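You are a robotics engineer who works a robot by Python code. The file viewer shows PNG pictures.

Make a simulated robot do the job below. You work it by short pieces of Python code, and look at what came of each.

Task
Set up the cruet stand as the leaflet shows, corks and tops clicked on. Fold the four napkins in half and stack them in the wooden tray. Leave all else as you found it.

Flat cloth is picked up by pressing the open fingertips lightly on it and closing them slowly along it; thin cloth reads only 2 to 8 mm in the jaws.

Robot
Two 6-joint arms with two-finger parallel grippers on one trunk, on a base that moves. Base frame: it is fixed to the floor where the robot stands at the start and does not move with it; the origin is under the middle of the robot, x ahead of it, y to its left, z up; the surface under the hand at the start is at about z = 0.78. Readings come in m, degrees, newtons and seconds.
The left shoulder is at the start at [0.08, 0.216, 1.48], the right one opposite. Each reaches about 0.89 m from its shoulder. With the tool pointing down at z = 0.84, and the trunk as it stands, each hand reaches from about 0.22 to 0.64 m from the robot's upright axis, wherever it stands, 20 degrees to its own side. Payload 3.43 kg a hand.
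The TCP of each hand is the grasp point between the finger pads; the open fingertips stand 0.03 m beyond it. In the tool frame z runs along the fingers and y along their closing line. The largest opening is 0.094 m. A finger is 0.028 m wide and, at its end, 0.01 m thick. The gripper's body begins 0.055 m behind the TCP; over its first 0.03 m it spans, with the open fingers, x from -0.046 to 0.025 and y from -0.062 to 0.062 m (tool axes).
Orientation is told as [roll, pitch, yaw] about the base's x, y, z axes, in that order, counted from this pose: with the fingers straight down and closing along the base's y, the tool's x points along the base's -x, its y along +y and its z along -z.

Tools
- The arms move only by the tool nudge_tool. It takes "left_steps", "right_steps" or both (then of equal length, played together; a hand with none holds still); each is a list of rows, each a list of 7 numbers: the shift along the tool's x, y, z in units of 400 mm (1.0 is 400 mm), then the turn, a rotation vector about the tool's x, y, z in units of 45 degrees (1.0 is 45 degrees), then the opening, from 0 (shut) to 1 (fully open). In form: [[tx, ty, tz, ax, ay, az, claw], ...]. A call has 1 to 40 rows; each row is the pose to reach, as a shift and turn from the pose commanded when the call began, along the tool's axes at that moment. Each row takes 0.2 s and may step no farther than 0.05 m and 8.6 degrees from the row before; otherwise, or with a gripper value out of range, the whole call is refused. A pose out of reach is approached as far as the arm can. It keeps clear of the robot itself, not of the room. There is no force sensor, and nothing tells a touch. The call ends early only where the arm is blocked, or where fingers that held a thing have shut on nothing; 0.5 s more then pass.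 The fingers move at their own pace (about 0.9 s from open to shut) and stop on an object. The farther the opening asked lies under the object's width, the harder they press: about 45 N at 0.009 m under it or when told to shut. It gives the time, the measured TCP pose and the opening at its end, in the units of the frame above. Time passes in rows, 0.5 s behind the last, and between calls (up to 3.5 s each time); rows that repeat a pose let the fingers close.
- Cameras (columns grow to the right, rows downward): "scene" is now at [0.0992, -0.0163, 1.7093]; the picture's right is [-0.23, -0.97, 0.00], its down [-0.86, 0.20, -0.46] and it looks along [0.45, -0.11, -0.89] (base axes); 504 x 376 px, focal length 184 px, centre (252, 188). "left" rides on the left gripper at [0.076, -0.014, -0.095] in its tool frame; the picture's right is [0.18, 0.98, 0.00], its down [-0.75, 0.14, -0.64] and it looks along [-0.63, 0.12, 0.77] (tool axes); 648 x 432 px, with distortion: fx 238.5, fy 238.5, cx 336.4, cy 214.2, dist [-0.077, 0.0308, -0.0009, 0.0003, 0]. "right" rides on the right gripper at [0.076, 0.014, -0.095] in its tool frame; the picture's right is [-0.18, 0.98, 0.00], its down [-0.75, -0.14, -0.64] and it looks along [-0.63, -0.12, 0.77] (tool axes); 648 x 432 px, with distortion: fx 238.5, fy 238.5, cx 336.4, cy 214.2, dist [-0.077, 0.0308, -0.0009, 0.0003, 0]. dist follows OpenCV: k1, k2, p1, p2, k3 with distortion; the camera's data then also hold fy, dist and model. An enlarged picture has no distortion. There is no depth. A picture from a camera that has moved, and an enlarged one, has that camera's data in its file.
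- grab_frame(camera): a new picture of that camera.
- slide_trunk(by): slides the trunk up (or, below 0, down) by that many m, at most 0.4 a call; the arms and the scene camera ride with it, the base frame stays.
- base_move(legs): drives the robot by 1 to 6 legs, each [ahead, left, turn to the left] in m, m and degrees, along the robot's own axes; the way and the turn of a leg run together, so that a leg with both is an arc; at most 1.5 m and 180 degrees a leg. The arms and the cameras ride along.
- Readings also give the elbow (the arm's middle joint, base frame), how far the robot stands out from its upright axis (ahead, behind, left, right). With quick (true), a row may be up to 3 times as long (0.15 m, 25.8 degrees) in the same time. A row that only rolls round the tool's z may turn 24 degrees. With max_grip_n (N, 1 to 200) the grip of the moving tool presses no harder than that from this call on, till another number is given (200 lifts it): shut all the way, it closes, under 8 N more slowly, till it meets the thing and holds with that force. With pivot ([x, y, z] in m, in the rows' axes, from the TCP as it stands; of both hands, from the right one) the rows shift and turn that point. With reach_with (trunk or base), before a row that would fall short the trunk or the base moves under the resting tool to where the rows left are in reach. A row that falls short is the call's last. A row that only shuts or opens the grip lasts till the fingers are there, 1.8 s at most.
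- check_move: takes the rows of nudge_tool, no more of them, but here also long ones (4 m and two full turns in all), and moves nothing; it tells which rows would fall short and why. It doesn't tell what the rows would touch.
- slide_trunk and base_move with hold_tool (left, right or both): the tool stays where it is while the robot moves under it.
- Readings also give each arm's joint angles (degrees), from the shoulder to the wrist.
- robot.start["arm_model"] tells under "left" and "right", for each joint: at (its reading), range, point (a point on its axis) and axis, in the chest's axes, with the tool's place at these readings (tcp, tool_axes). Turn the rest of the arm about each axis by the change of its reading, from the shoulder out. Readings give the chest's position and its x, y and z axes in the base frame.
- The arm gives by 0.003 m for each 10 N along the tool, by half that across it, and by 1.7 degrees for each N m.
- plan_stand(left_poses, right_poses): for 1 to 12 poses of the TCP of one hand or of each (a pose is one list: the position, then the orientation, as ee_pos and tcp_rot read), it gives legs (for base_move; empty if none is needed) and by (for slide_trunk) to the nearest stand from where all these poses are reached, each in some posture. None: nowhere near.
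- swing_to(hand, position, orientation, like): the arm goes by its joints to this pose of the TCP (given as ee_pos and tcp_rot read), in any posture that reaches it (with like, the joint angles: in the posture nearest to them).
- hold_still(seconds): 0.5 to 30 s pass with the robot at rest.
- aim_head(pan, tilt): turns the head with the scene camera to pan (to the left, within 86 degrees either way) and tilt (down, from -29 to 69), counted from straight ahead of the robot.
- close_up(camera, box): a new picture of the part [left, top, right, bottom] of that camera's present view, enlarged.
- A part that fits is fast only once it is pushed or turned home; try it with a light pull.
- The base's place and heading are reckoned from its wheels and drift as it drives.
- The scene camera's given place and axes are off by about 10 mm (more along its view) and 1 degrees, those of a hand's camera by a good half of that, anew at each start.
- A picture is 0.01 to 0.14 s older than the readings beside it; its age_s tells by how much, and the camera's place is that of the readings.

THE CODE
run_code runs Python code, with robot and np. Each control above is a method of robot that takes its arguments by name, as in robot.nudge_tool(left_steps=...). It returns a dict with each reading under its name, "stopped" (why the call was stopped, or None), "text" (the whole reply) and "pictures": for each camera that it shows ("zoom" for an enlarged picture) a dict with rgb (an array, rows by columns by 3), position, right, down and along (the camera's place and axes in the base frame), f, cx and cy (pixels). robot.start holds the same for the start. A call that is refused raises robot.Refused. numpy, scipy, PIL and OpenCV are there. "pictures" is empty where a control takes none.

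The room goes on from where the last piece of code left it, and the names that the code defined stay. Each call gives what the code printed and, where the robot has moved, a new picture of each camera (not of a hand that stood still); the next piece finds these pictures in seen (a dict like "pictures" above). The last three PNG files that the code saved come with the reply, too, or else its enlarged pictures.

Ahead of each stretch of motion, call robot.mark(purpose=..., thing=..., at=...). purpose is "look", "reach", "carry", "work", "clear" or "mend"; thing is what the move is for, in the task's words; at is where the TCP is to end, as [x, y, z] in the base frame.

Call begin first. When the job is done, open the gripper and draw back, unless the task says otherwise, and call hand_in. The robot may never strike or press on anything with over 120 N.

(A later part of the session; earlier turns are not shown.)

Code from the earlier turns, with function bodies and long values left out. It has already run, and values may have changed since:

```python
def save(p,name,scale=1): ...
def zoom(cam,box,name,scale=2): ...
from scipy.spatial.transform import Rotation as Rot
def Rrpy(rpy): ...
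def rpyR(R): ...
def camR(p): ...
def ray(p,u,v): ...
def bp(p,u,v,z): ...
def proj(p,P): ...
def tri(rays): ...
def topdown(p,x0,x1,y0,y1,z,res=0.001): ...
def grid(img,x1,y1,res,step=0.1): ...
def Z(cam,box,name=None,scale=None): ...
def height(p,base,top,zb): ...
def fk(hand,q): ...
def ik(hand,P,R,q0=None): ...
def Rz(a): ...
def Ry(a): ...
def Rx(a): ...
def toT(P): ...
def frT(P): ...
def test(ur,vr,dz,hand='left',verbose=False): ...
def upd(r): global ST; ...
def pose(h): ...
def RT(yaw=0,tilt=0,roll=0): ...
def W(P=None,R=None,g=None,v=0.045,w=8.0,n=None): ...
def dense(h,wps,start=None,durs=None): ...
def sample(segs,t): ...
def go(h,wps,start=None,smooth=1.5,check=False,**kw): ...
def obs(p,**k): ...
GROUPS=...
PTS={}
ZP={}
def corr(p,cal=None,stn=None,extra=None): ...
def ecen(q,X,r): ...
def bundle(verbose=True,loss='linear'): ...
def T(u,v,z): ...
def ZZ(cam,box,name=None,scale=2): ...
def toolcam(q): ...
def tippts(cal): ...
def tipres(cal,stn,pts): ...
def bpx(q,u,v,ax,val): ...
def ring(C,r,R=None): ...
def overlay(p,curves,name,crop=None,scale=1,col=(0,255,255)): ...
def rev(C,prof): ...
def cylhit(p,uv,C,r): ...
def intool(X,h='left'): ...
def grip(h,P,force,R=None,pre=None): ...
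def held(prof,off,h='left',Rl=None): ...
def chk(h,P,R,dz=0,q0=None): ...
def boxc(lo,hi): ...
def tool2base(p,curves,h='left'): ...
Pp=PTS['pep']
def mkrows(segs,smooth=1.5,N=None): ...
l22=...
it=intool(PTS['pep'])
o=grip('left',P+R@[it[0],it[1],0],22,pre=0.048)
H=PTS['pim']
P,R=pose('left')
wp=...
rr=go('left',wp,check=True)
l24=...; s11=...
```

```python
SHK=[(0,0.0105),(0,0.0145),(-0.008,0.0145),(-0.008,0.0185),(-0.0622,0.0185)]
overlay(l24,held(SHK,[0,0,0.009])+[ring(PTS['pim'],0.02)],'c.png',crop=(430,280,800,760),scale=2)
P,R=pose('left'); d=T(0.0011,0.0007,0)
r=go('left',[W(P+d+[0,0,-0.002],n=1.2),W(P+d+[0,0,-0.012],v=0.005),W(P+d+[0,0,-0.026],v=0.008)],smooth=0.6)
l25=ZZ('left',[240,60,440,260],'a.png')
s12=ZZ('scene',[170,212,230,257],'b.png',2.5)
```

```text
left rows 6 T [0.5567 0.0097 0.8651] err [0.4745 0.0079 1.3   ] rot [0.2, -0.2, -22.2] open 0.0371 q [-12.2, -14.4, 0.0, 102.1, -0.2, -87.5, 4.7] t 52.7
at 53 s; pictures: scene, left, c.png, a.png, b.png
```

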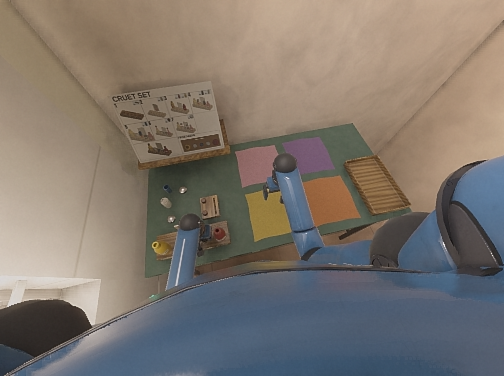

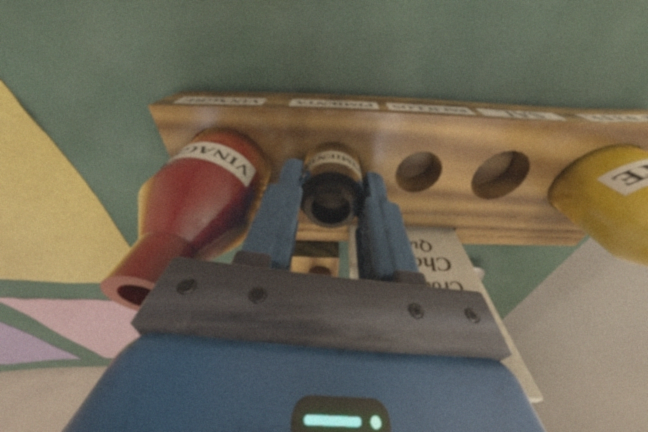

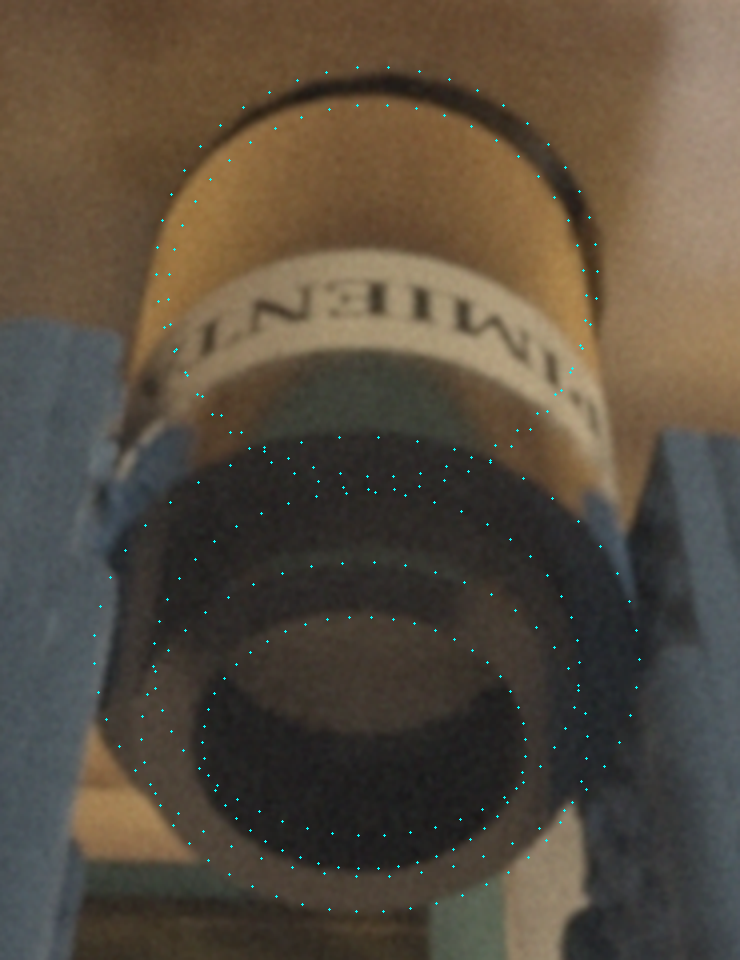

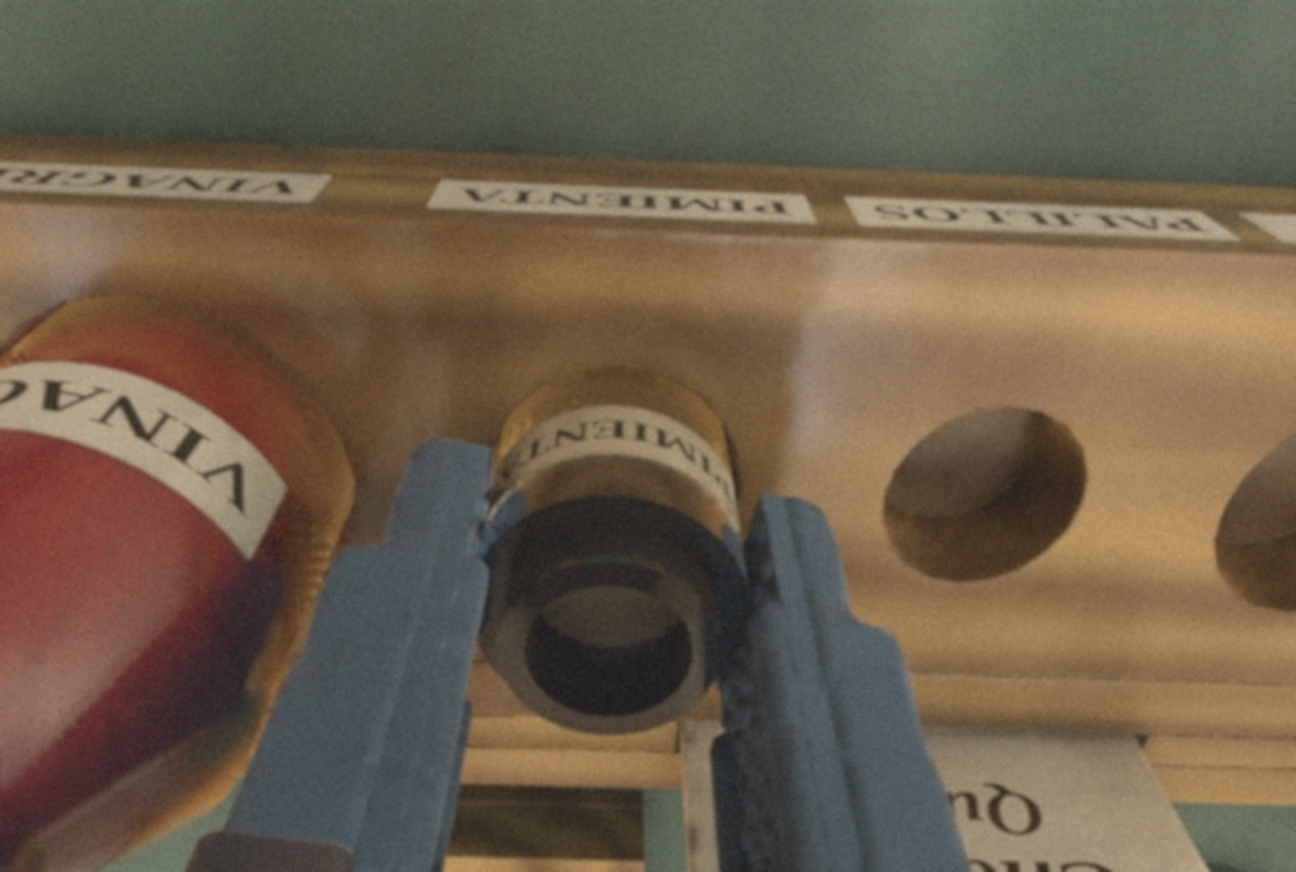

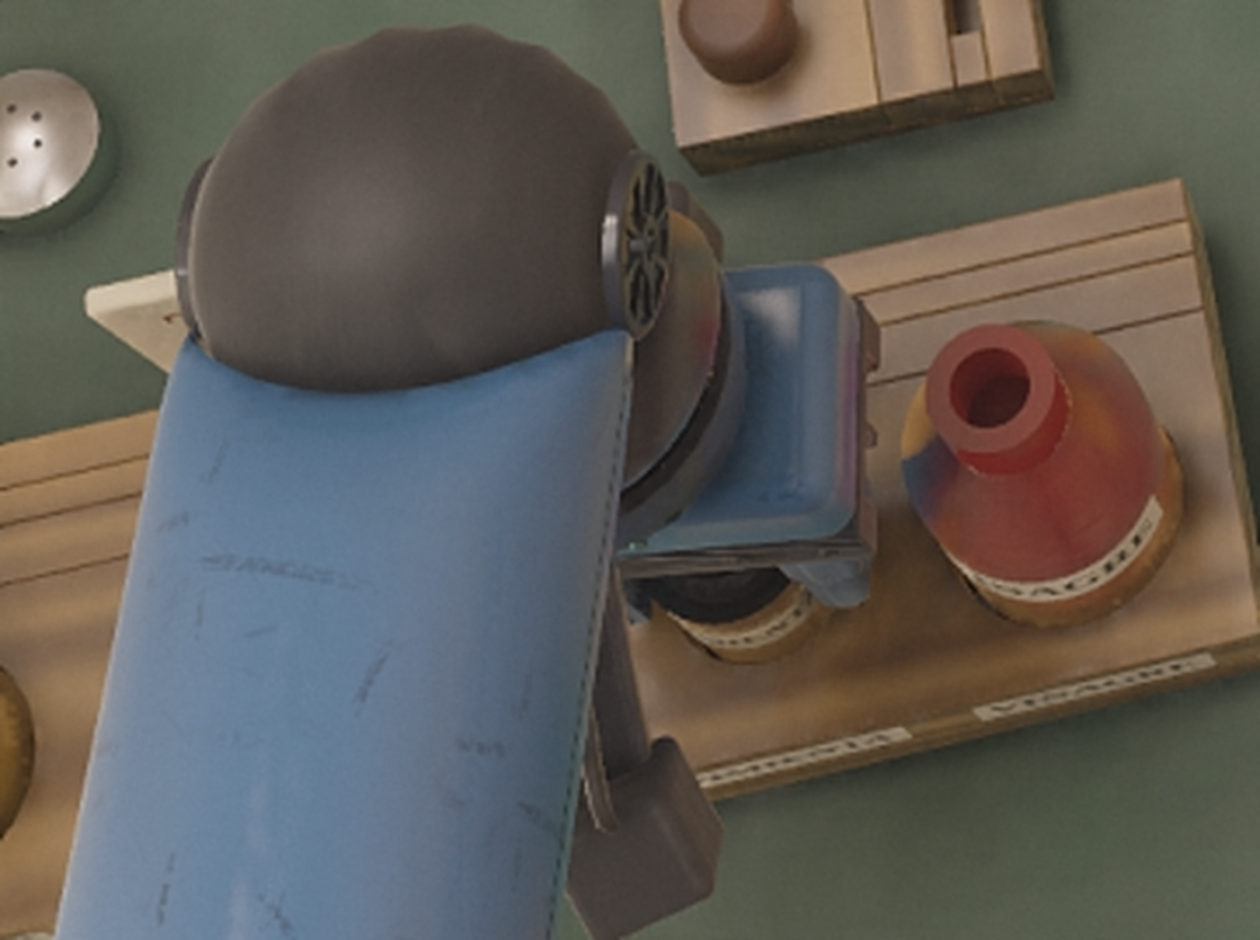

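```python
P,R=pose('left')
robot.mark(purpose='clear',thing='black pepper shaker',at=(P+[0,0,0.06]).tolist())
r=go('left',[W(g=0.046,n=1)],smooth=0.01)
S=PTS['salt']
robot.mark(purpose='reach',thing='white salt shaker',at=(S+[0,0,0.009]).tolist())
P,R=pose('left')
wp=[W(P+T(-0.003,0,0.075),v=0.04),W(T(0.565,0.02,0.978),RT(-15)),W(T(0.67,0.10,0.978),RT(-70),w=12,g=0.056),W([S[0],S[1],0.905],RT(-135),w=12),W(S+[0,0,0.009],v=0.03)]
rr=go('left',wp,check=True)
if 'every row is in reach' in rr['text']:
    r=go('left',wp,quick=True)
    l26=ZZ('left',[250,80,430,260],'a.png')
    l27=ZZ('left',[0,0,648,330],'b.png')
    s13=ZZ('scene',[140,205,250,262],'c.png',2.5)
```

```text
left rows 2 T [0.5573 0.0096 0.8637] err [ 0.5338 -0.0712 -1.4   ] rot [0.2, -0.2, -22.2] open 0.046 q [-12.2, -14.4, 0.0, 101.9, -0.2, -87.3, 4.7] t 53.7
17 every row is in reach
left rows 17 T [0.7954 0.1946 0.8483] err [-0.4976  0.5554 -0.8356] rot [-0.2, -0.3, -149.5] open 0.055 q [15.0, 32.0, 0.0, 39.0, 0.0, -71.3, -149.7] t 57.5
at 58 s; pictures: scene, left, a.png, b.png, c.png
```

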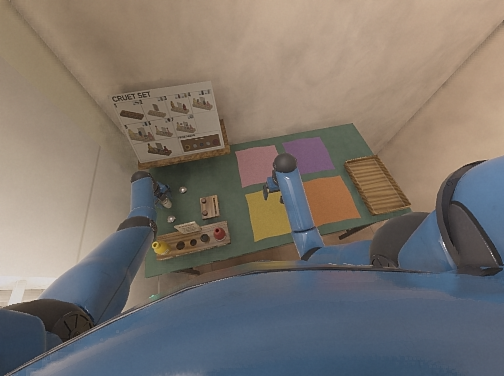

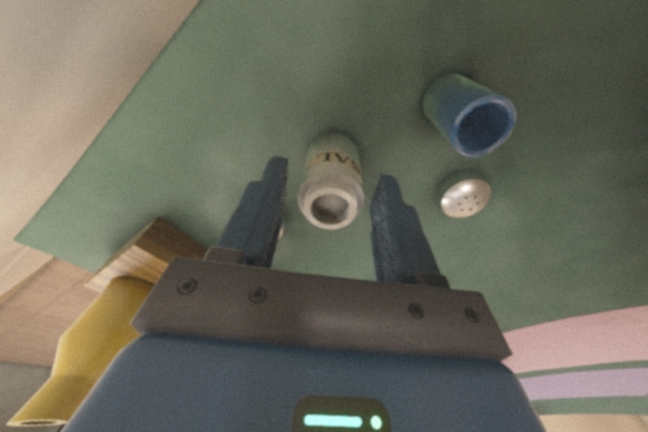

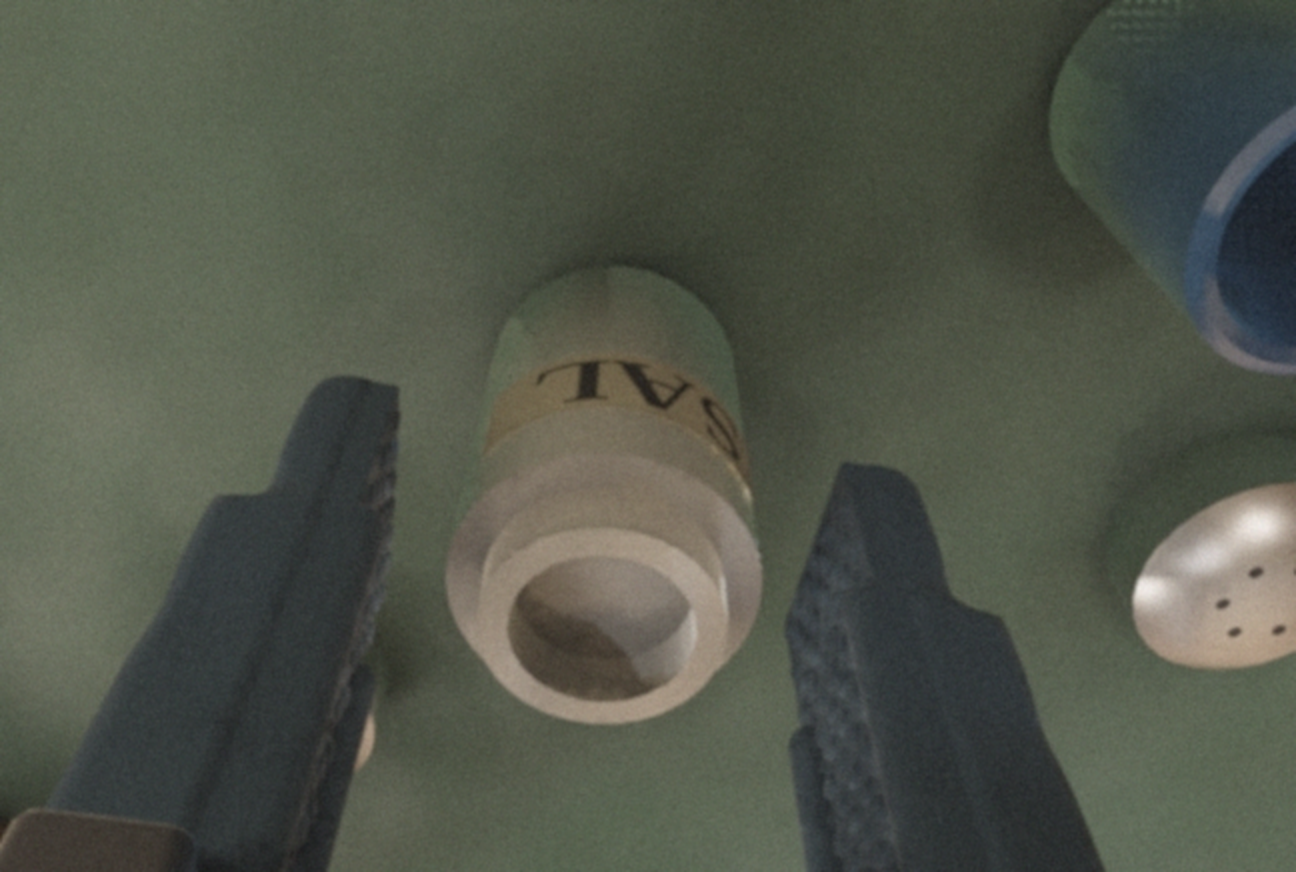

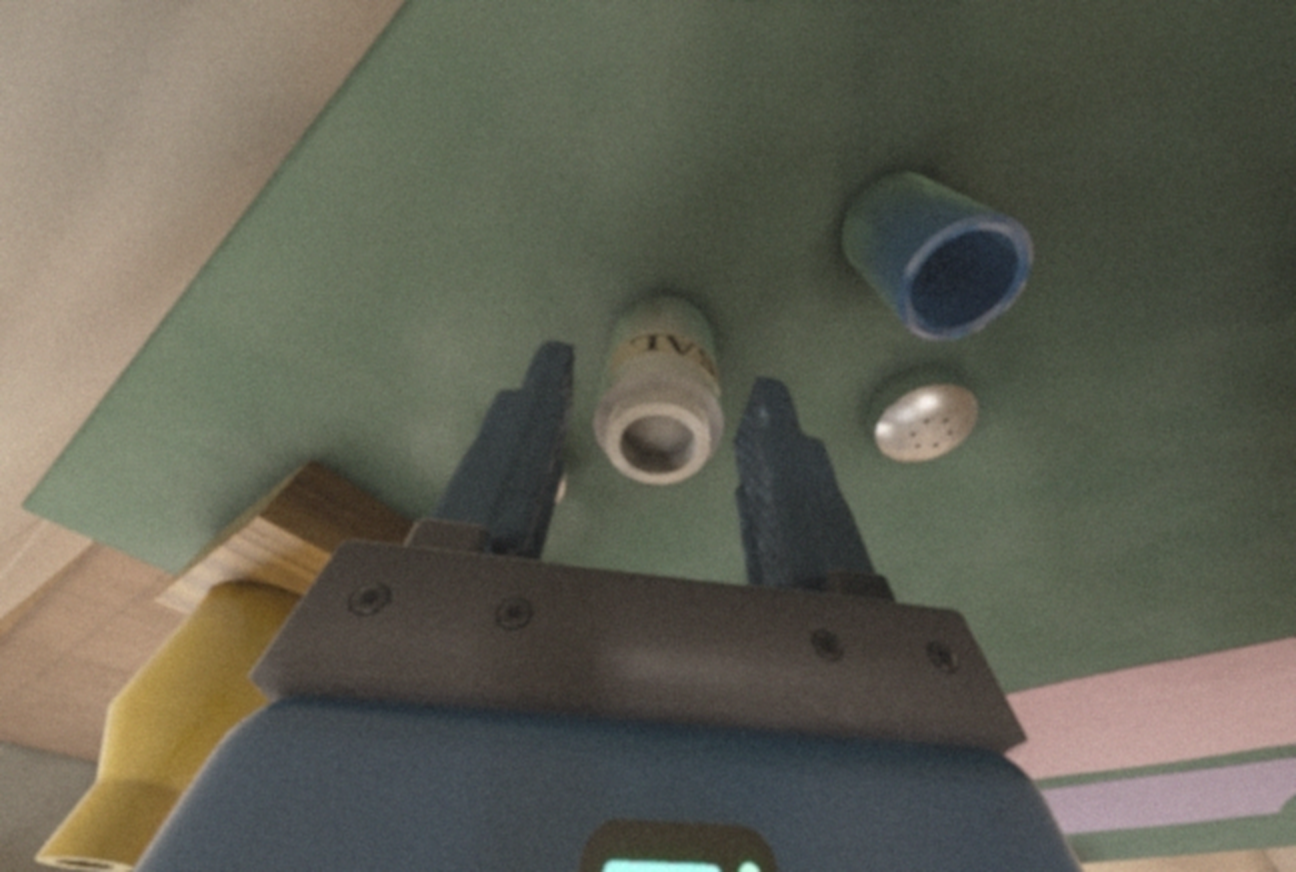

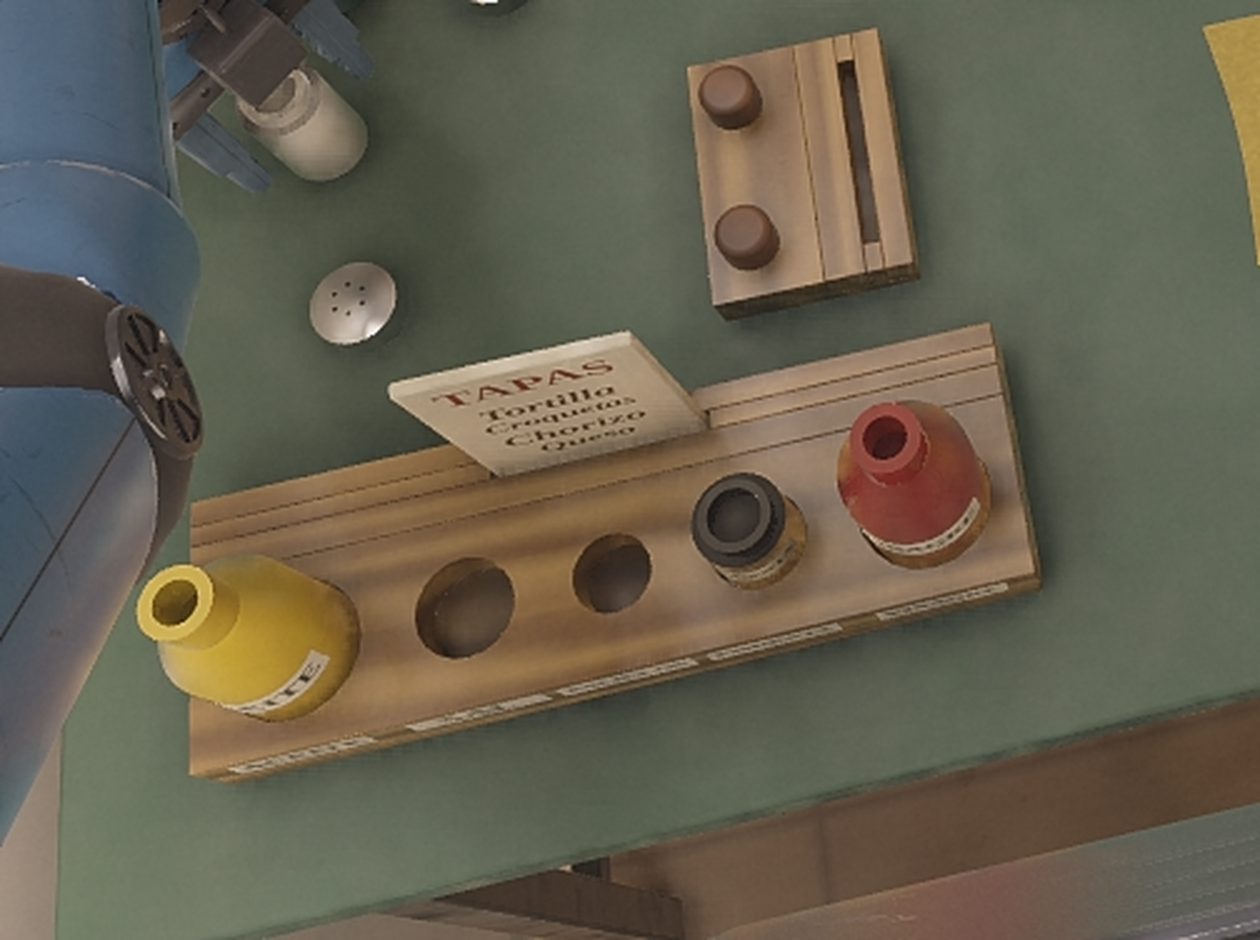

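```python
obs(l26,salt=(603,626)); obs(l27,cup=(968,278),top2=(927,432))
obs(s13,yel_2=(175,603),red_2=(885,438),pep_2=(738,513),top1=(348,298))
obs(s11,red_2=(990,389))
GROUPS+=[['yel_2','red_2']]; ZP['red_2']=(0.9118,0.0005); ZP['pep_2']=(0.8558,0.0005)
bundle(['salt','sal','cup','top1','top2','yel_2','red_2','pep_2'])
it=intool(PTS['salt']); print(it*1000, bp(toolcam(corr(l26)),603,626,0.0083)*1000)
P,R=pose('left')
o=grip('left',P+R@[it[0]+0.0003,it[1],-0.0005],22,pre=0.048)
assert 0.032<o<0.042
H=PTS['sal']+T(0.0006,0,0)
robot.mark(purpose='carry',thing='white salt shaker',at=[H[0],H[1],0.865])
P,R=pose('left')
wp=[W(P+T(-0.005,0,0.045),RT(-130),v=0.035),W(T(0.72,0.18,0.97),RT(-75),w=8.4),W(T(0.61,0.16,0.975),RT(-20),w=8.4),W([H[0],H[1],0.968],RT(8),w=8.4),W([H[0],H[1],0.905],RT(10),v=0.035),W([H[0],H[1],0.889],v=0.015)]
rr=go('left',wp,check=True)
if 'every row is in reach' in rr['text']:
    r=go('left',wp)
    l28=ZZ('left',[240,60,440,260],'a.png')
    overlay(l28,held(SHK,[0,0,0.009])+[ring(PTS['sal'],0.02)],'c.png',crop=(430,280,800,760),scale=2)
    s14=ZZ('scene',[150,212,210,257],'b.png',2.5)
```

```text
rms px 1.0490668354516464
 out 3 pep [-4.7806  2.3939]
 out 6 cN [3.3177 2.3514]
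 out 9 hFR [-3.6938 -2.5562]
 out 21 sal [-4.3848  1.0172]
left [ 4.1398 -5.0822 -1.9103] [-0.0673 -0.221   0.0105] sd [0.2 0.5 0.5] [0.07 0.06 0.06]
right [ 0.1889 -2.6361 -3.7735] [-0.1712 -0.5317 -0.437 ] sd [0.7 0.9 0.9] [0.13 0.12 0.09]
scene [1.2362 2.2902 6.6602] [ 0.2064 -0.7226 -0.5839] sd [1.7 1.8 1.3] [0.11 0.1  0.07]
stn 0 [0.7167 2.0013 0.5352] [-0.0057  0.0274 -0.4521]
stn 1 [ 0.3891 -0.2589  0.0388] [-0.0117 -0.0332  0.0024]
cup [0.8811 0.1861 0.8285] [0.5 0.4 0.9]
pep_2 [0.5564 0.007  0.8558] [0.9 0.8 0.5]
red_2 [ 0.5563 -0.0618  0.9118] [0.8 0.7 0.5]
sal [0.555  0.1294 0.8135] [0.3 0.4 0.8]
salt [0.7961 0.1938 0.8403] [0.4 0.3 0.7]
top1 [0.7084 0.1799 0.7962] [0.4 0.4 0.8]
top2 [0.8664 0.1105 0.7961] [0.5 0.4 0.8]
yel_2 [0.5548 0.2002 0.9118] [1.  0.9 0.6]
[0.0522 1.0476 8.0202] [0.7369 1.1815 8.3   ]
grip [0.7966 0.1937 0.8494] 0.0371 59.0
23 every row is in reach
left rows 23 T [0.556  0.1284 0.889 ] err [ 0.353  -0.9726 -0.    ] rot [0.3, 0.3, -4.2] open 0.0371 q [14.0, -14.6, 0.0, 106.6, -0.3, -92.3, -3.4] t 63.9
at 64 s; pictures: scene, left, a.png, c.png, b.png
```

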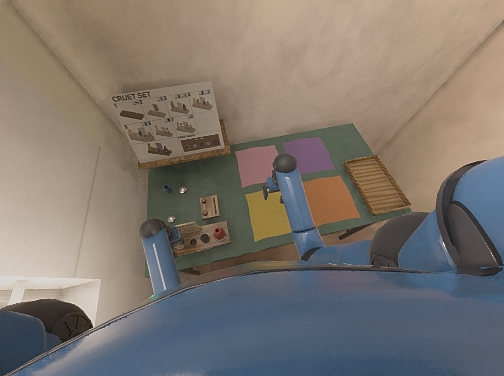

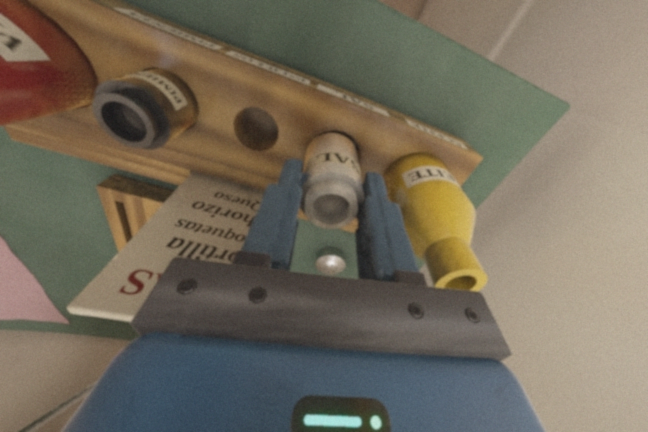

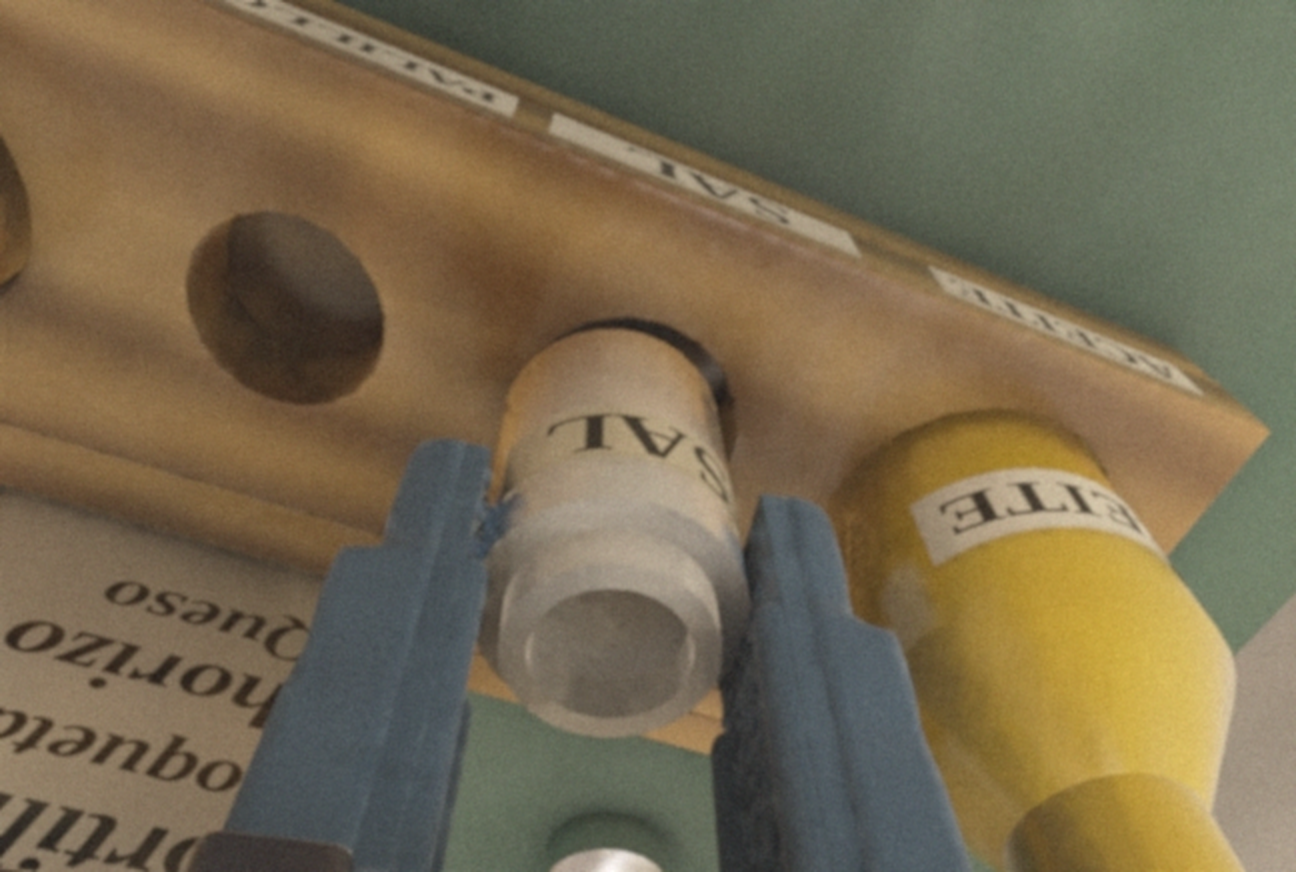

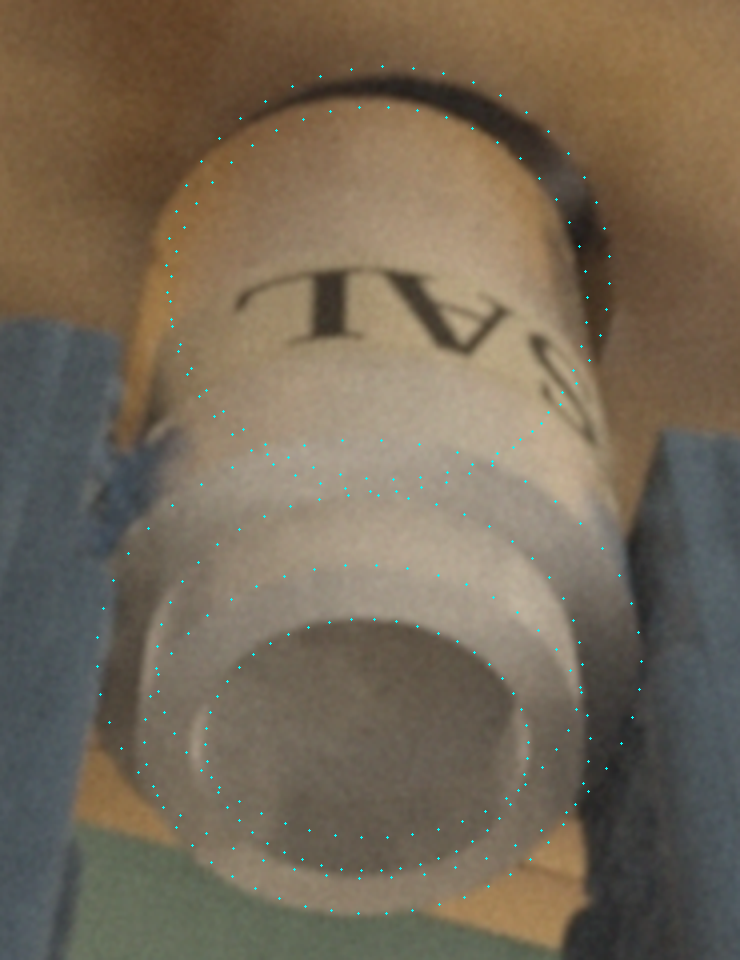

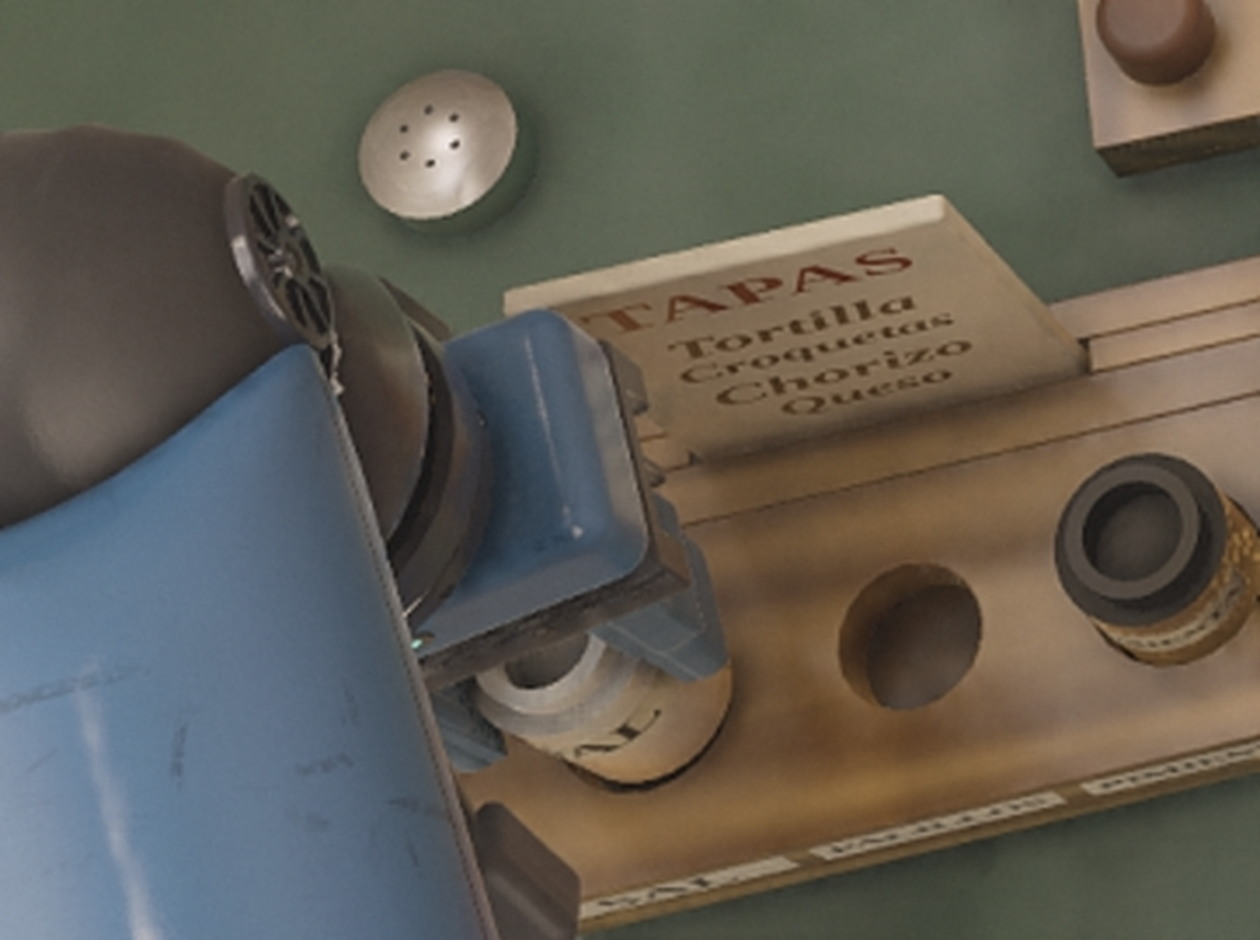

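```python
P,R=pose('left'); d=R@np.array([-0.0007,0.0021,0]); d[2]=0
r=go('left',[W(P+d+[0,0,-0.001],n=1.5),W(P+d+[0,0,-0.012],v=0.005),W(P+d+[0,0,-0.025],v=0.008)],smooth=0.6)
l29=ZZ('left',[240,60,440,260],'a.png')
C=PTS['cup']
CUP=[(0,0.012),(0,0.0145),(-0.0505,0.0145)]
overlay(l27,rev(C,CUP)+rev(PTS['top2'],[(-0.005,0.0192),(-0.018,0.0192)]),'b.png',crop=(800,150,1080,480),scale=3)
for t in (15,20,25,30): print(t,chk('left',C+T(-0.008*np.sin(np.radians(t)),0,0.010),RT(0,t)),chk('left',PTS['top2']+T(-0.03*np.sin(np.radians(t)),0,0.014),RT(0,t)))
```

```text
left rows 6 T [0.5564 0.1306 0.8653] err [ 0.0571 -0.03    1.3   ] rot [0.3, 0.4, -4.2] open 0.0371 q [14.4, -13.9, 0.0, 101.8, -0.3, -88.2, -3.9] t 65.4
15 (array([ 13.3,  44.3,   0. ,  12.5,   4.8, -40.5, -15.9]), 11.8, np.float64(10.5)) (array([  5.5,  40.9,   0. ,  12.5,   2. , -37.5,  -6.4]), 7.4, np.float64(10.5))
20 (array([ 13.8,  43.3,   0. ,  12.5,   7.5, -36.1, -18.5]), 3.5, np.float64(10.5)) (array([  5.7,  35.6,   0. ,  21.3,   2.9, -37. ,  -7.2]), 0.0, np.float64(19.3))
25 (array([ 14.3,  36.2,   0. ,  25. ,   9.5, -37.2, -20.1]), 0.0, np.float64(23.0)) (array([  5.9,  28.8,   0. ,  32.6,   3.8, -36.5,  -8. ]), 0.0, np.float64(30.6))
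30 (array([ 14.7,  31.4,   0. ,  32.3,  12.3, -35.1, -22.5]), 0.0, np.float64(30.3)) (array([  6.2,  24.7,   0. ,  38. ,   5.2, -32.9,  -9.2]), 0.0, np.float64(36.0))
at 65 s; pictures: scene, left, a.png, b.png
```

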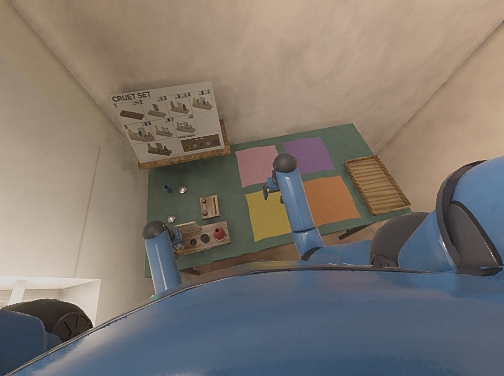

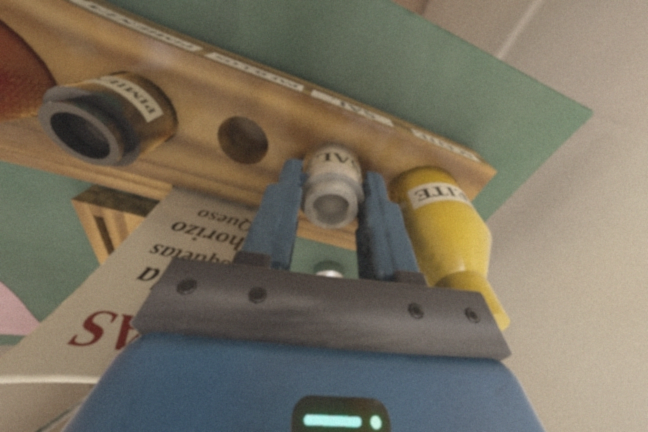

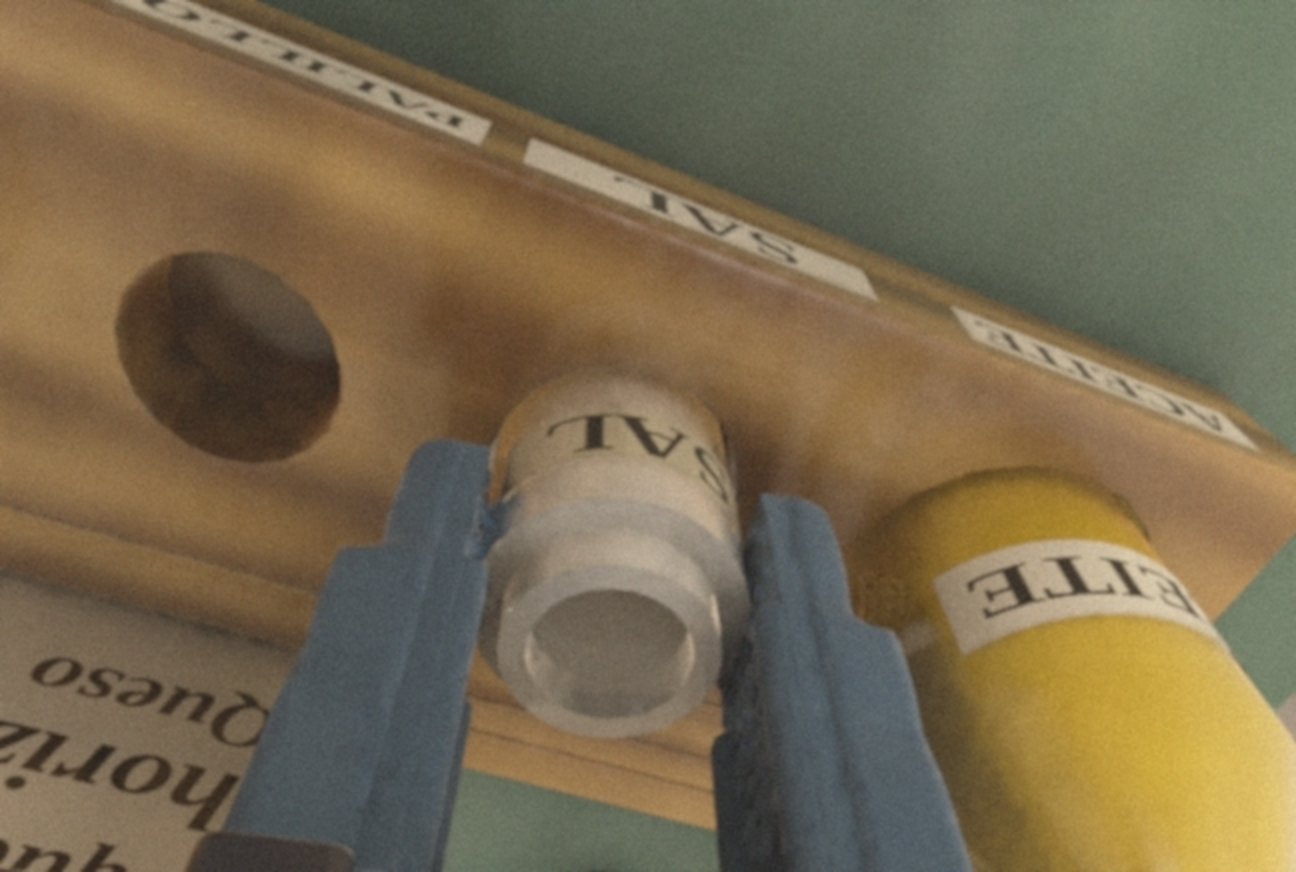

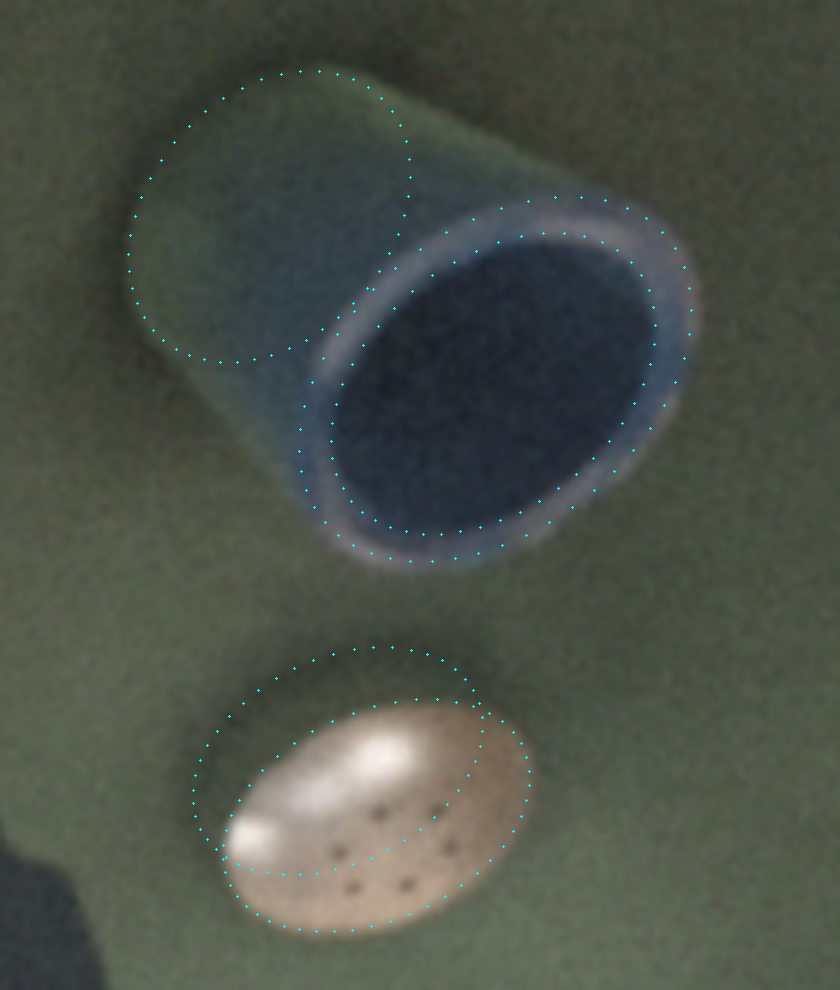

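```python
P,R=pose('left')
robot.mark(purpose='clear',thing='white salt shaker',at=(P+[0,0,0.06]).tolist())
r=go('left',[W(g=0.046,n=1)],smooth=0.01)
C=PTS['cup']; RC=RT(0,25); OFFC=T(-0.00845,0,0.0081)
robot.mark(purpose='reach',thing='blue toothpick cup',at=(C+OFFC).tolist())
P,R=pose('left')
wp=[W(P+T(-0.003,0,0.075),v=0.04),W(T(0.565,0.135,0.98),RT(7,4)),W(T(0.68,0.165,0.975),RT(3,15),g=0.05),W(C+OFFC+T(-0.02,0,0.05),RC),W(C+OFFC,v=0.03)]
rr=go('left',wp,check=True)
if 'every row is in reach' in rr['text']:
    r=go('left',wp)
    l30=ZZ('left',[250,80,430,260],'a.png')
    overlay(l30,rev(C,CUP),'b.png',crop=(380,250,850,800),scale=1.6)
    s15=ZZ('scene',[140,205,250,262],'c.png',2.5)
```

```text
left rows 2 T [0.5566 0.1306 0.8639] err [ 0.1939  0.0491 -1.4   ] rot [0.3, 0.3, -4.2] open 0.046 q [14.4, -14.0, 0.0, 101.6, -0.3, -87.9, -3.9] t 66.4
14 every row is in reach
left rows 14 T [0.872  0.1871 0.838 ] err [-0.5868  1.0397  1.3736] rot [0.0, -25.0, -14.1] open 0.0499 q [14.5, 33.4, 0.0, 30.3, 9.2, -39.8, -19.7] t 69.6
at 70 s; pictures: scene, left, a.png, b.png, c.png
```

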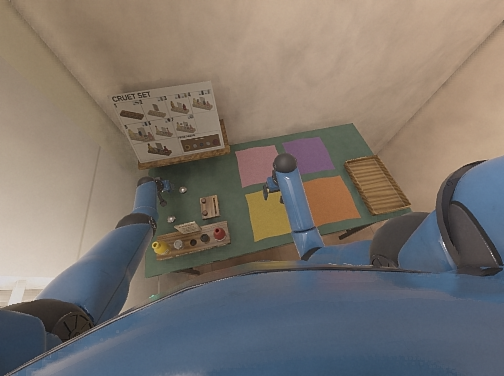

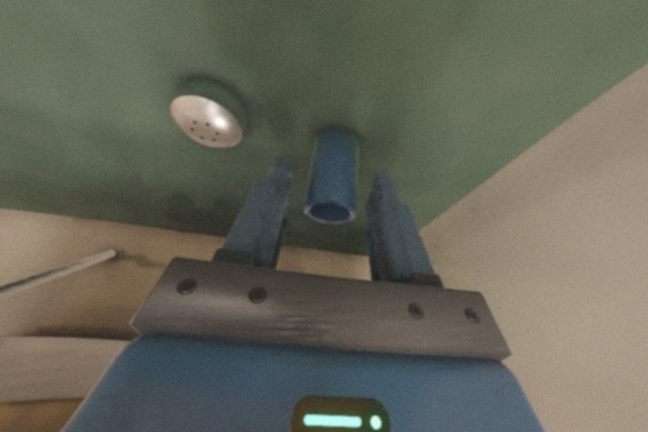

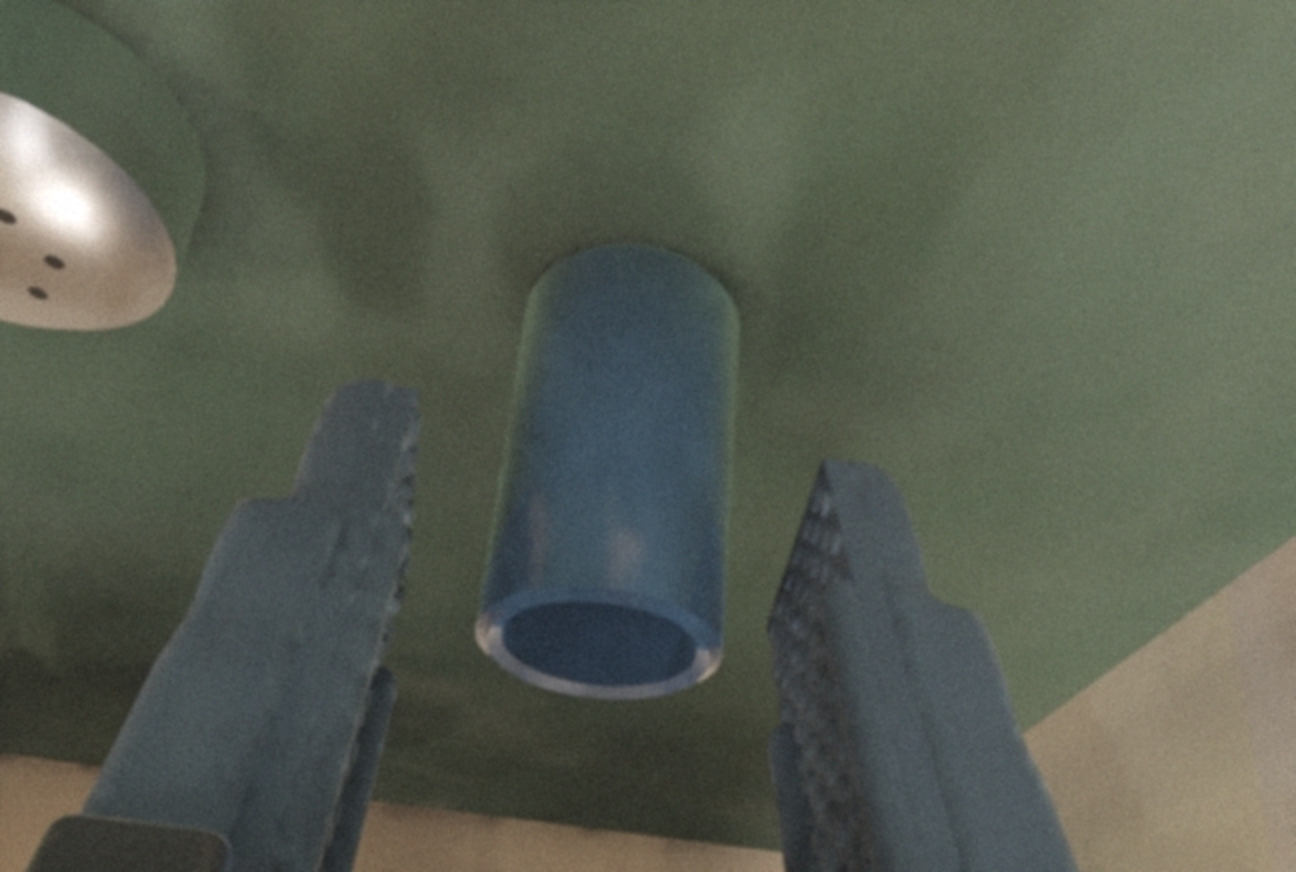

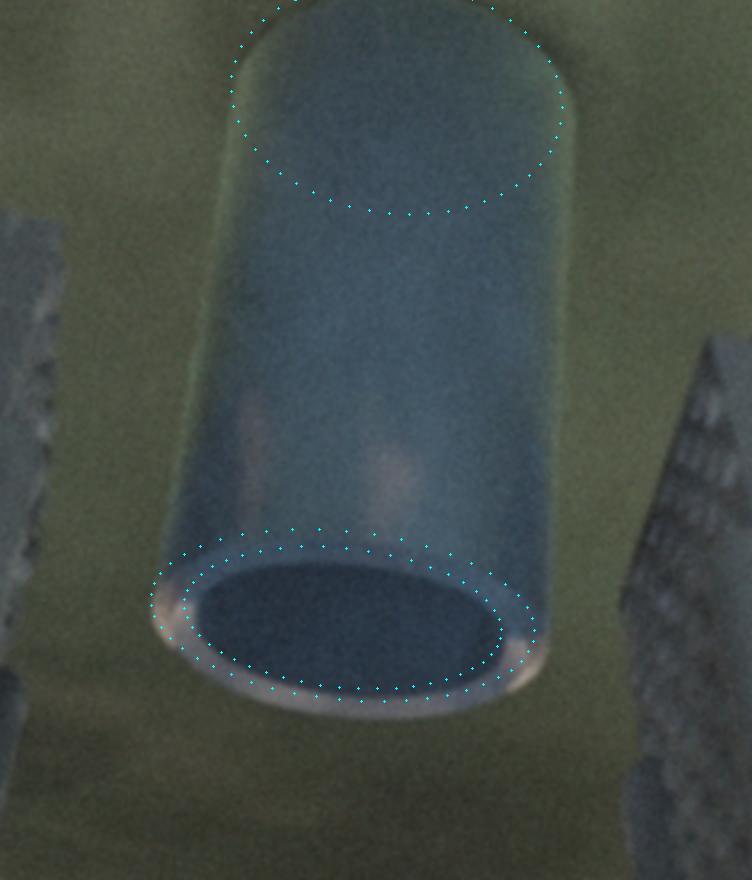

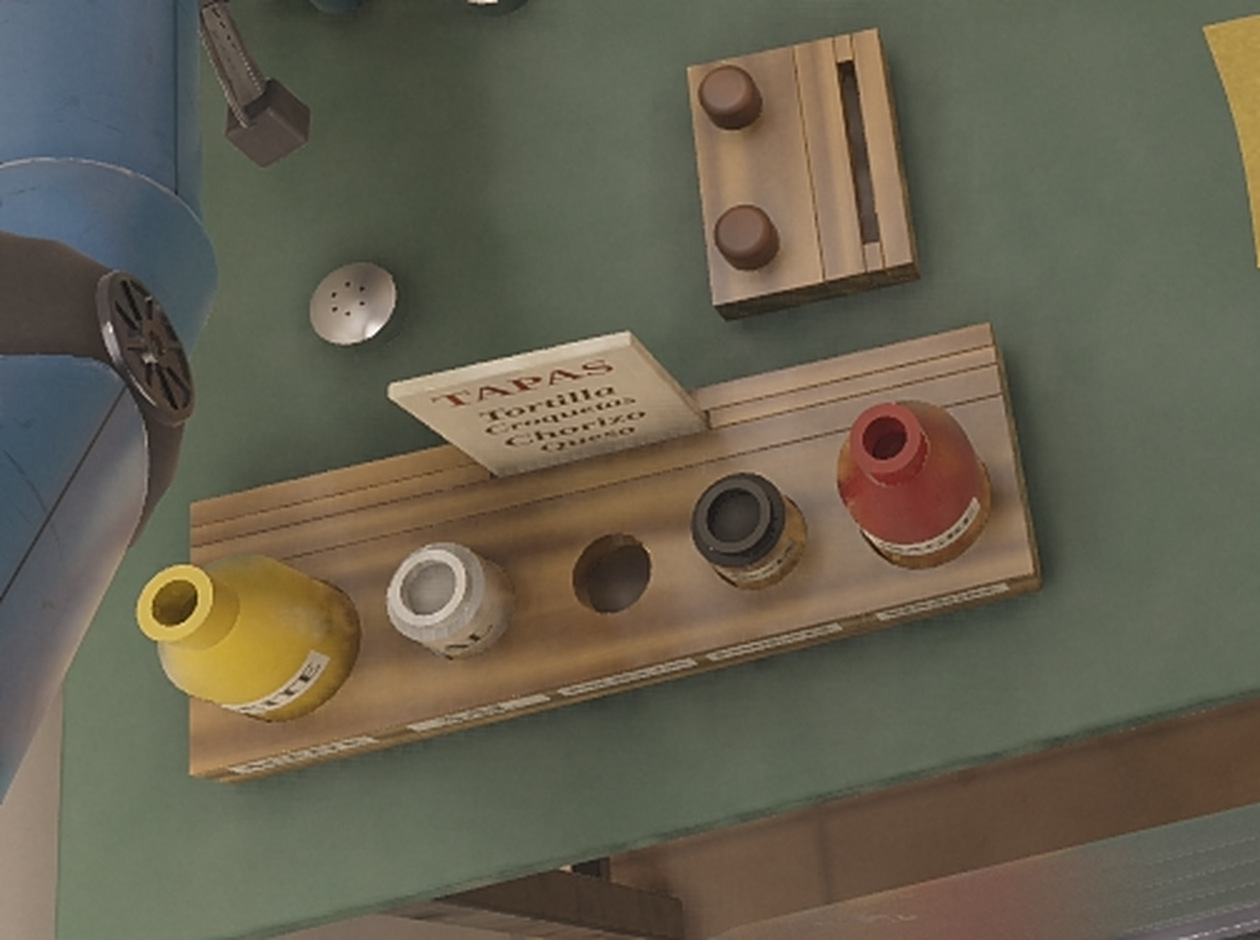

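```python
obs(l30,cup=(598,643)); obs(s15,salt_2=(432,586)); GROUPS+=[['salt_2','pep_2']]
bundle(['cup','pal','salt_2'])
C=PTS['cup']
o=grip('left',C+OFFC,12,pre=0.042)
assert 0.024<o<0.034
P,R=pose('left'); offc=P-C; print(toT(offc)*1000)
H=np.array([*PTS['pal'][:2],0.8135+0.0505+0.0045])+offc
robot.mark(purpose='carry',thing='blue toothpick cup',at=(H-[0,0,0.0245]).tolist())
wp=[W(P+T(-0.01,0,0.05),RC,v=0.035),W(T(0.74,0.14,0.985)),W(T(0.64,0.10,1.012)),W([H[0],H[1],1.008]),W(H+[0,0,0.02],v=0.04),W(H,v=0.015)]
rr=go('left',wp,check=True)
if 'every row is in reach' in rr['text']:
    r=go('left',wp)
    l31=ZZ('left',[240,60,440,260],'a.png')
    CUP=[(0,0.012),(0,0.0149),(-0.0505,0.0149)]
    overlay(l31,rev(pose('left')[0]-offc,CUP)+[ring(PTS['pal'],0.0163)],'c.png',crop=(430,240,800,760),scale=2)
    s16=ZZ('scene',[160,212,220,257],'b.png',2.5)
```

```text
rms px 1.0457187362449258
 out 3 pep [-4.8073  2.4143]
 out 6 cN [3.3032 2.375 ]
 out 9 hFR [-3.6613 -2.5207]
 out 21 sal [-4.3671  0.9328]
left [ 4.1001 -5.0953 -2.1616] [-0.1013 -0.2082  0.0094] sd [0.2 0.5 0.5] [0.07 0.06 0.06]
right [ 0.1278 -2.5008 -3.891 ] [-0.1716 -0.5188 -0.4292] sd [0.7 0.9 0.9] [0.13 0.12 0.09]
scene [1.7965 2.7304 6.3893] [ 0.241  -0.7576 -0.5796] sd [1.6 1.8 1.3] [0.11 0.1  0.07]
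stn 0 [0.6436 1.878  0.5681] [-0.0048  0.0266 -0.4374]
stn 1 [ 0.4539 -0.2552  0.0291] [-0.0083 -0.039   0.0079]
cup [0.8811 0.1864 0.8291] [0.5 0.3 0.7]
pal [0.5557 0.0693 0.8137] [0.3 0.3 0.7]
salt_2 [0.5553 0.1276 0.8558] [1.4 1.3 0.6]
grip [0.8732 0.1865 0.8372] 0.0293 71.6
[-7.8475  0.137   8.0542]
16 every row is in reach
left rows 16 T [0.5478 0.0684 0.8756] err [-0.0631 -1.1257 -0.9542] rot [0.0, -25.0, -14.1] open 0.0293 q [1.2, -29.8, 0.0, 111.0, 0.3, -56.1, -0.7] t 75.2
at 75 s; pictures: scene, left, a.png, c.png, b.png
```

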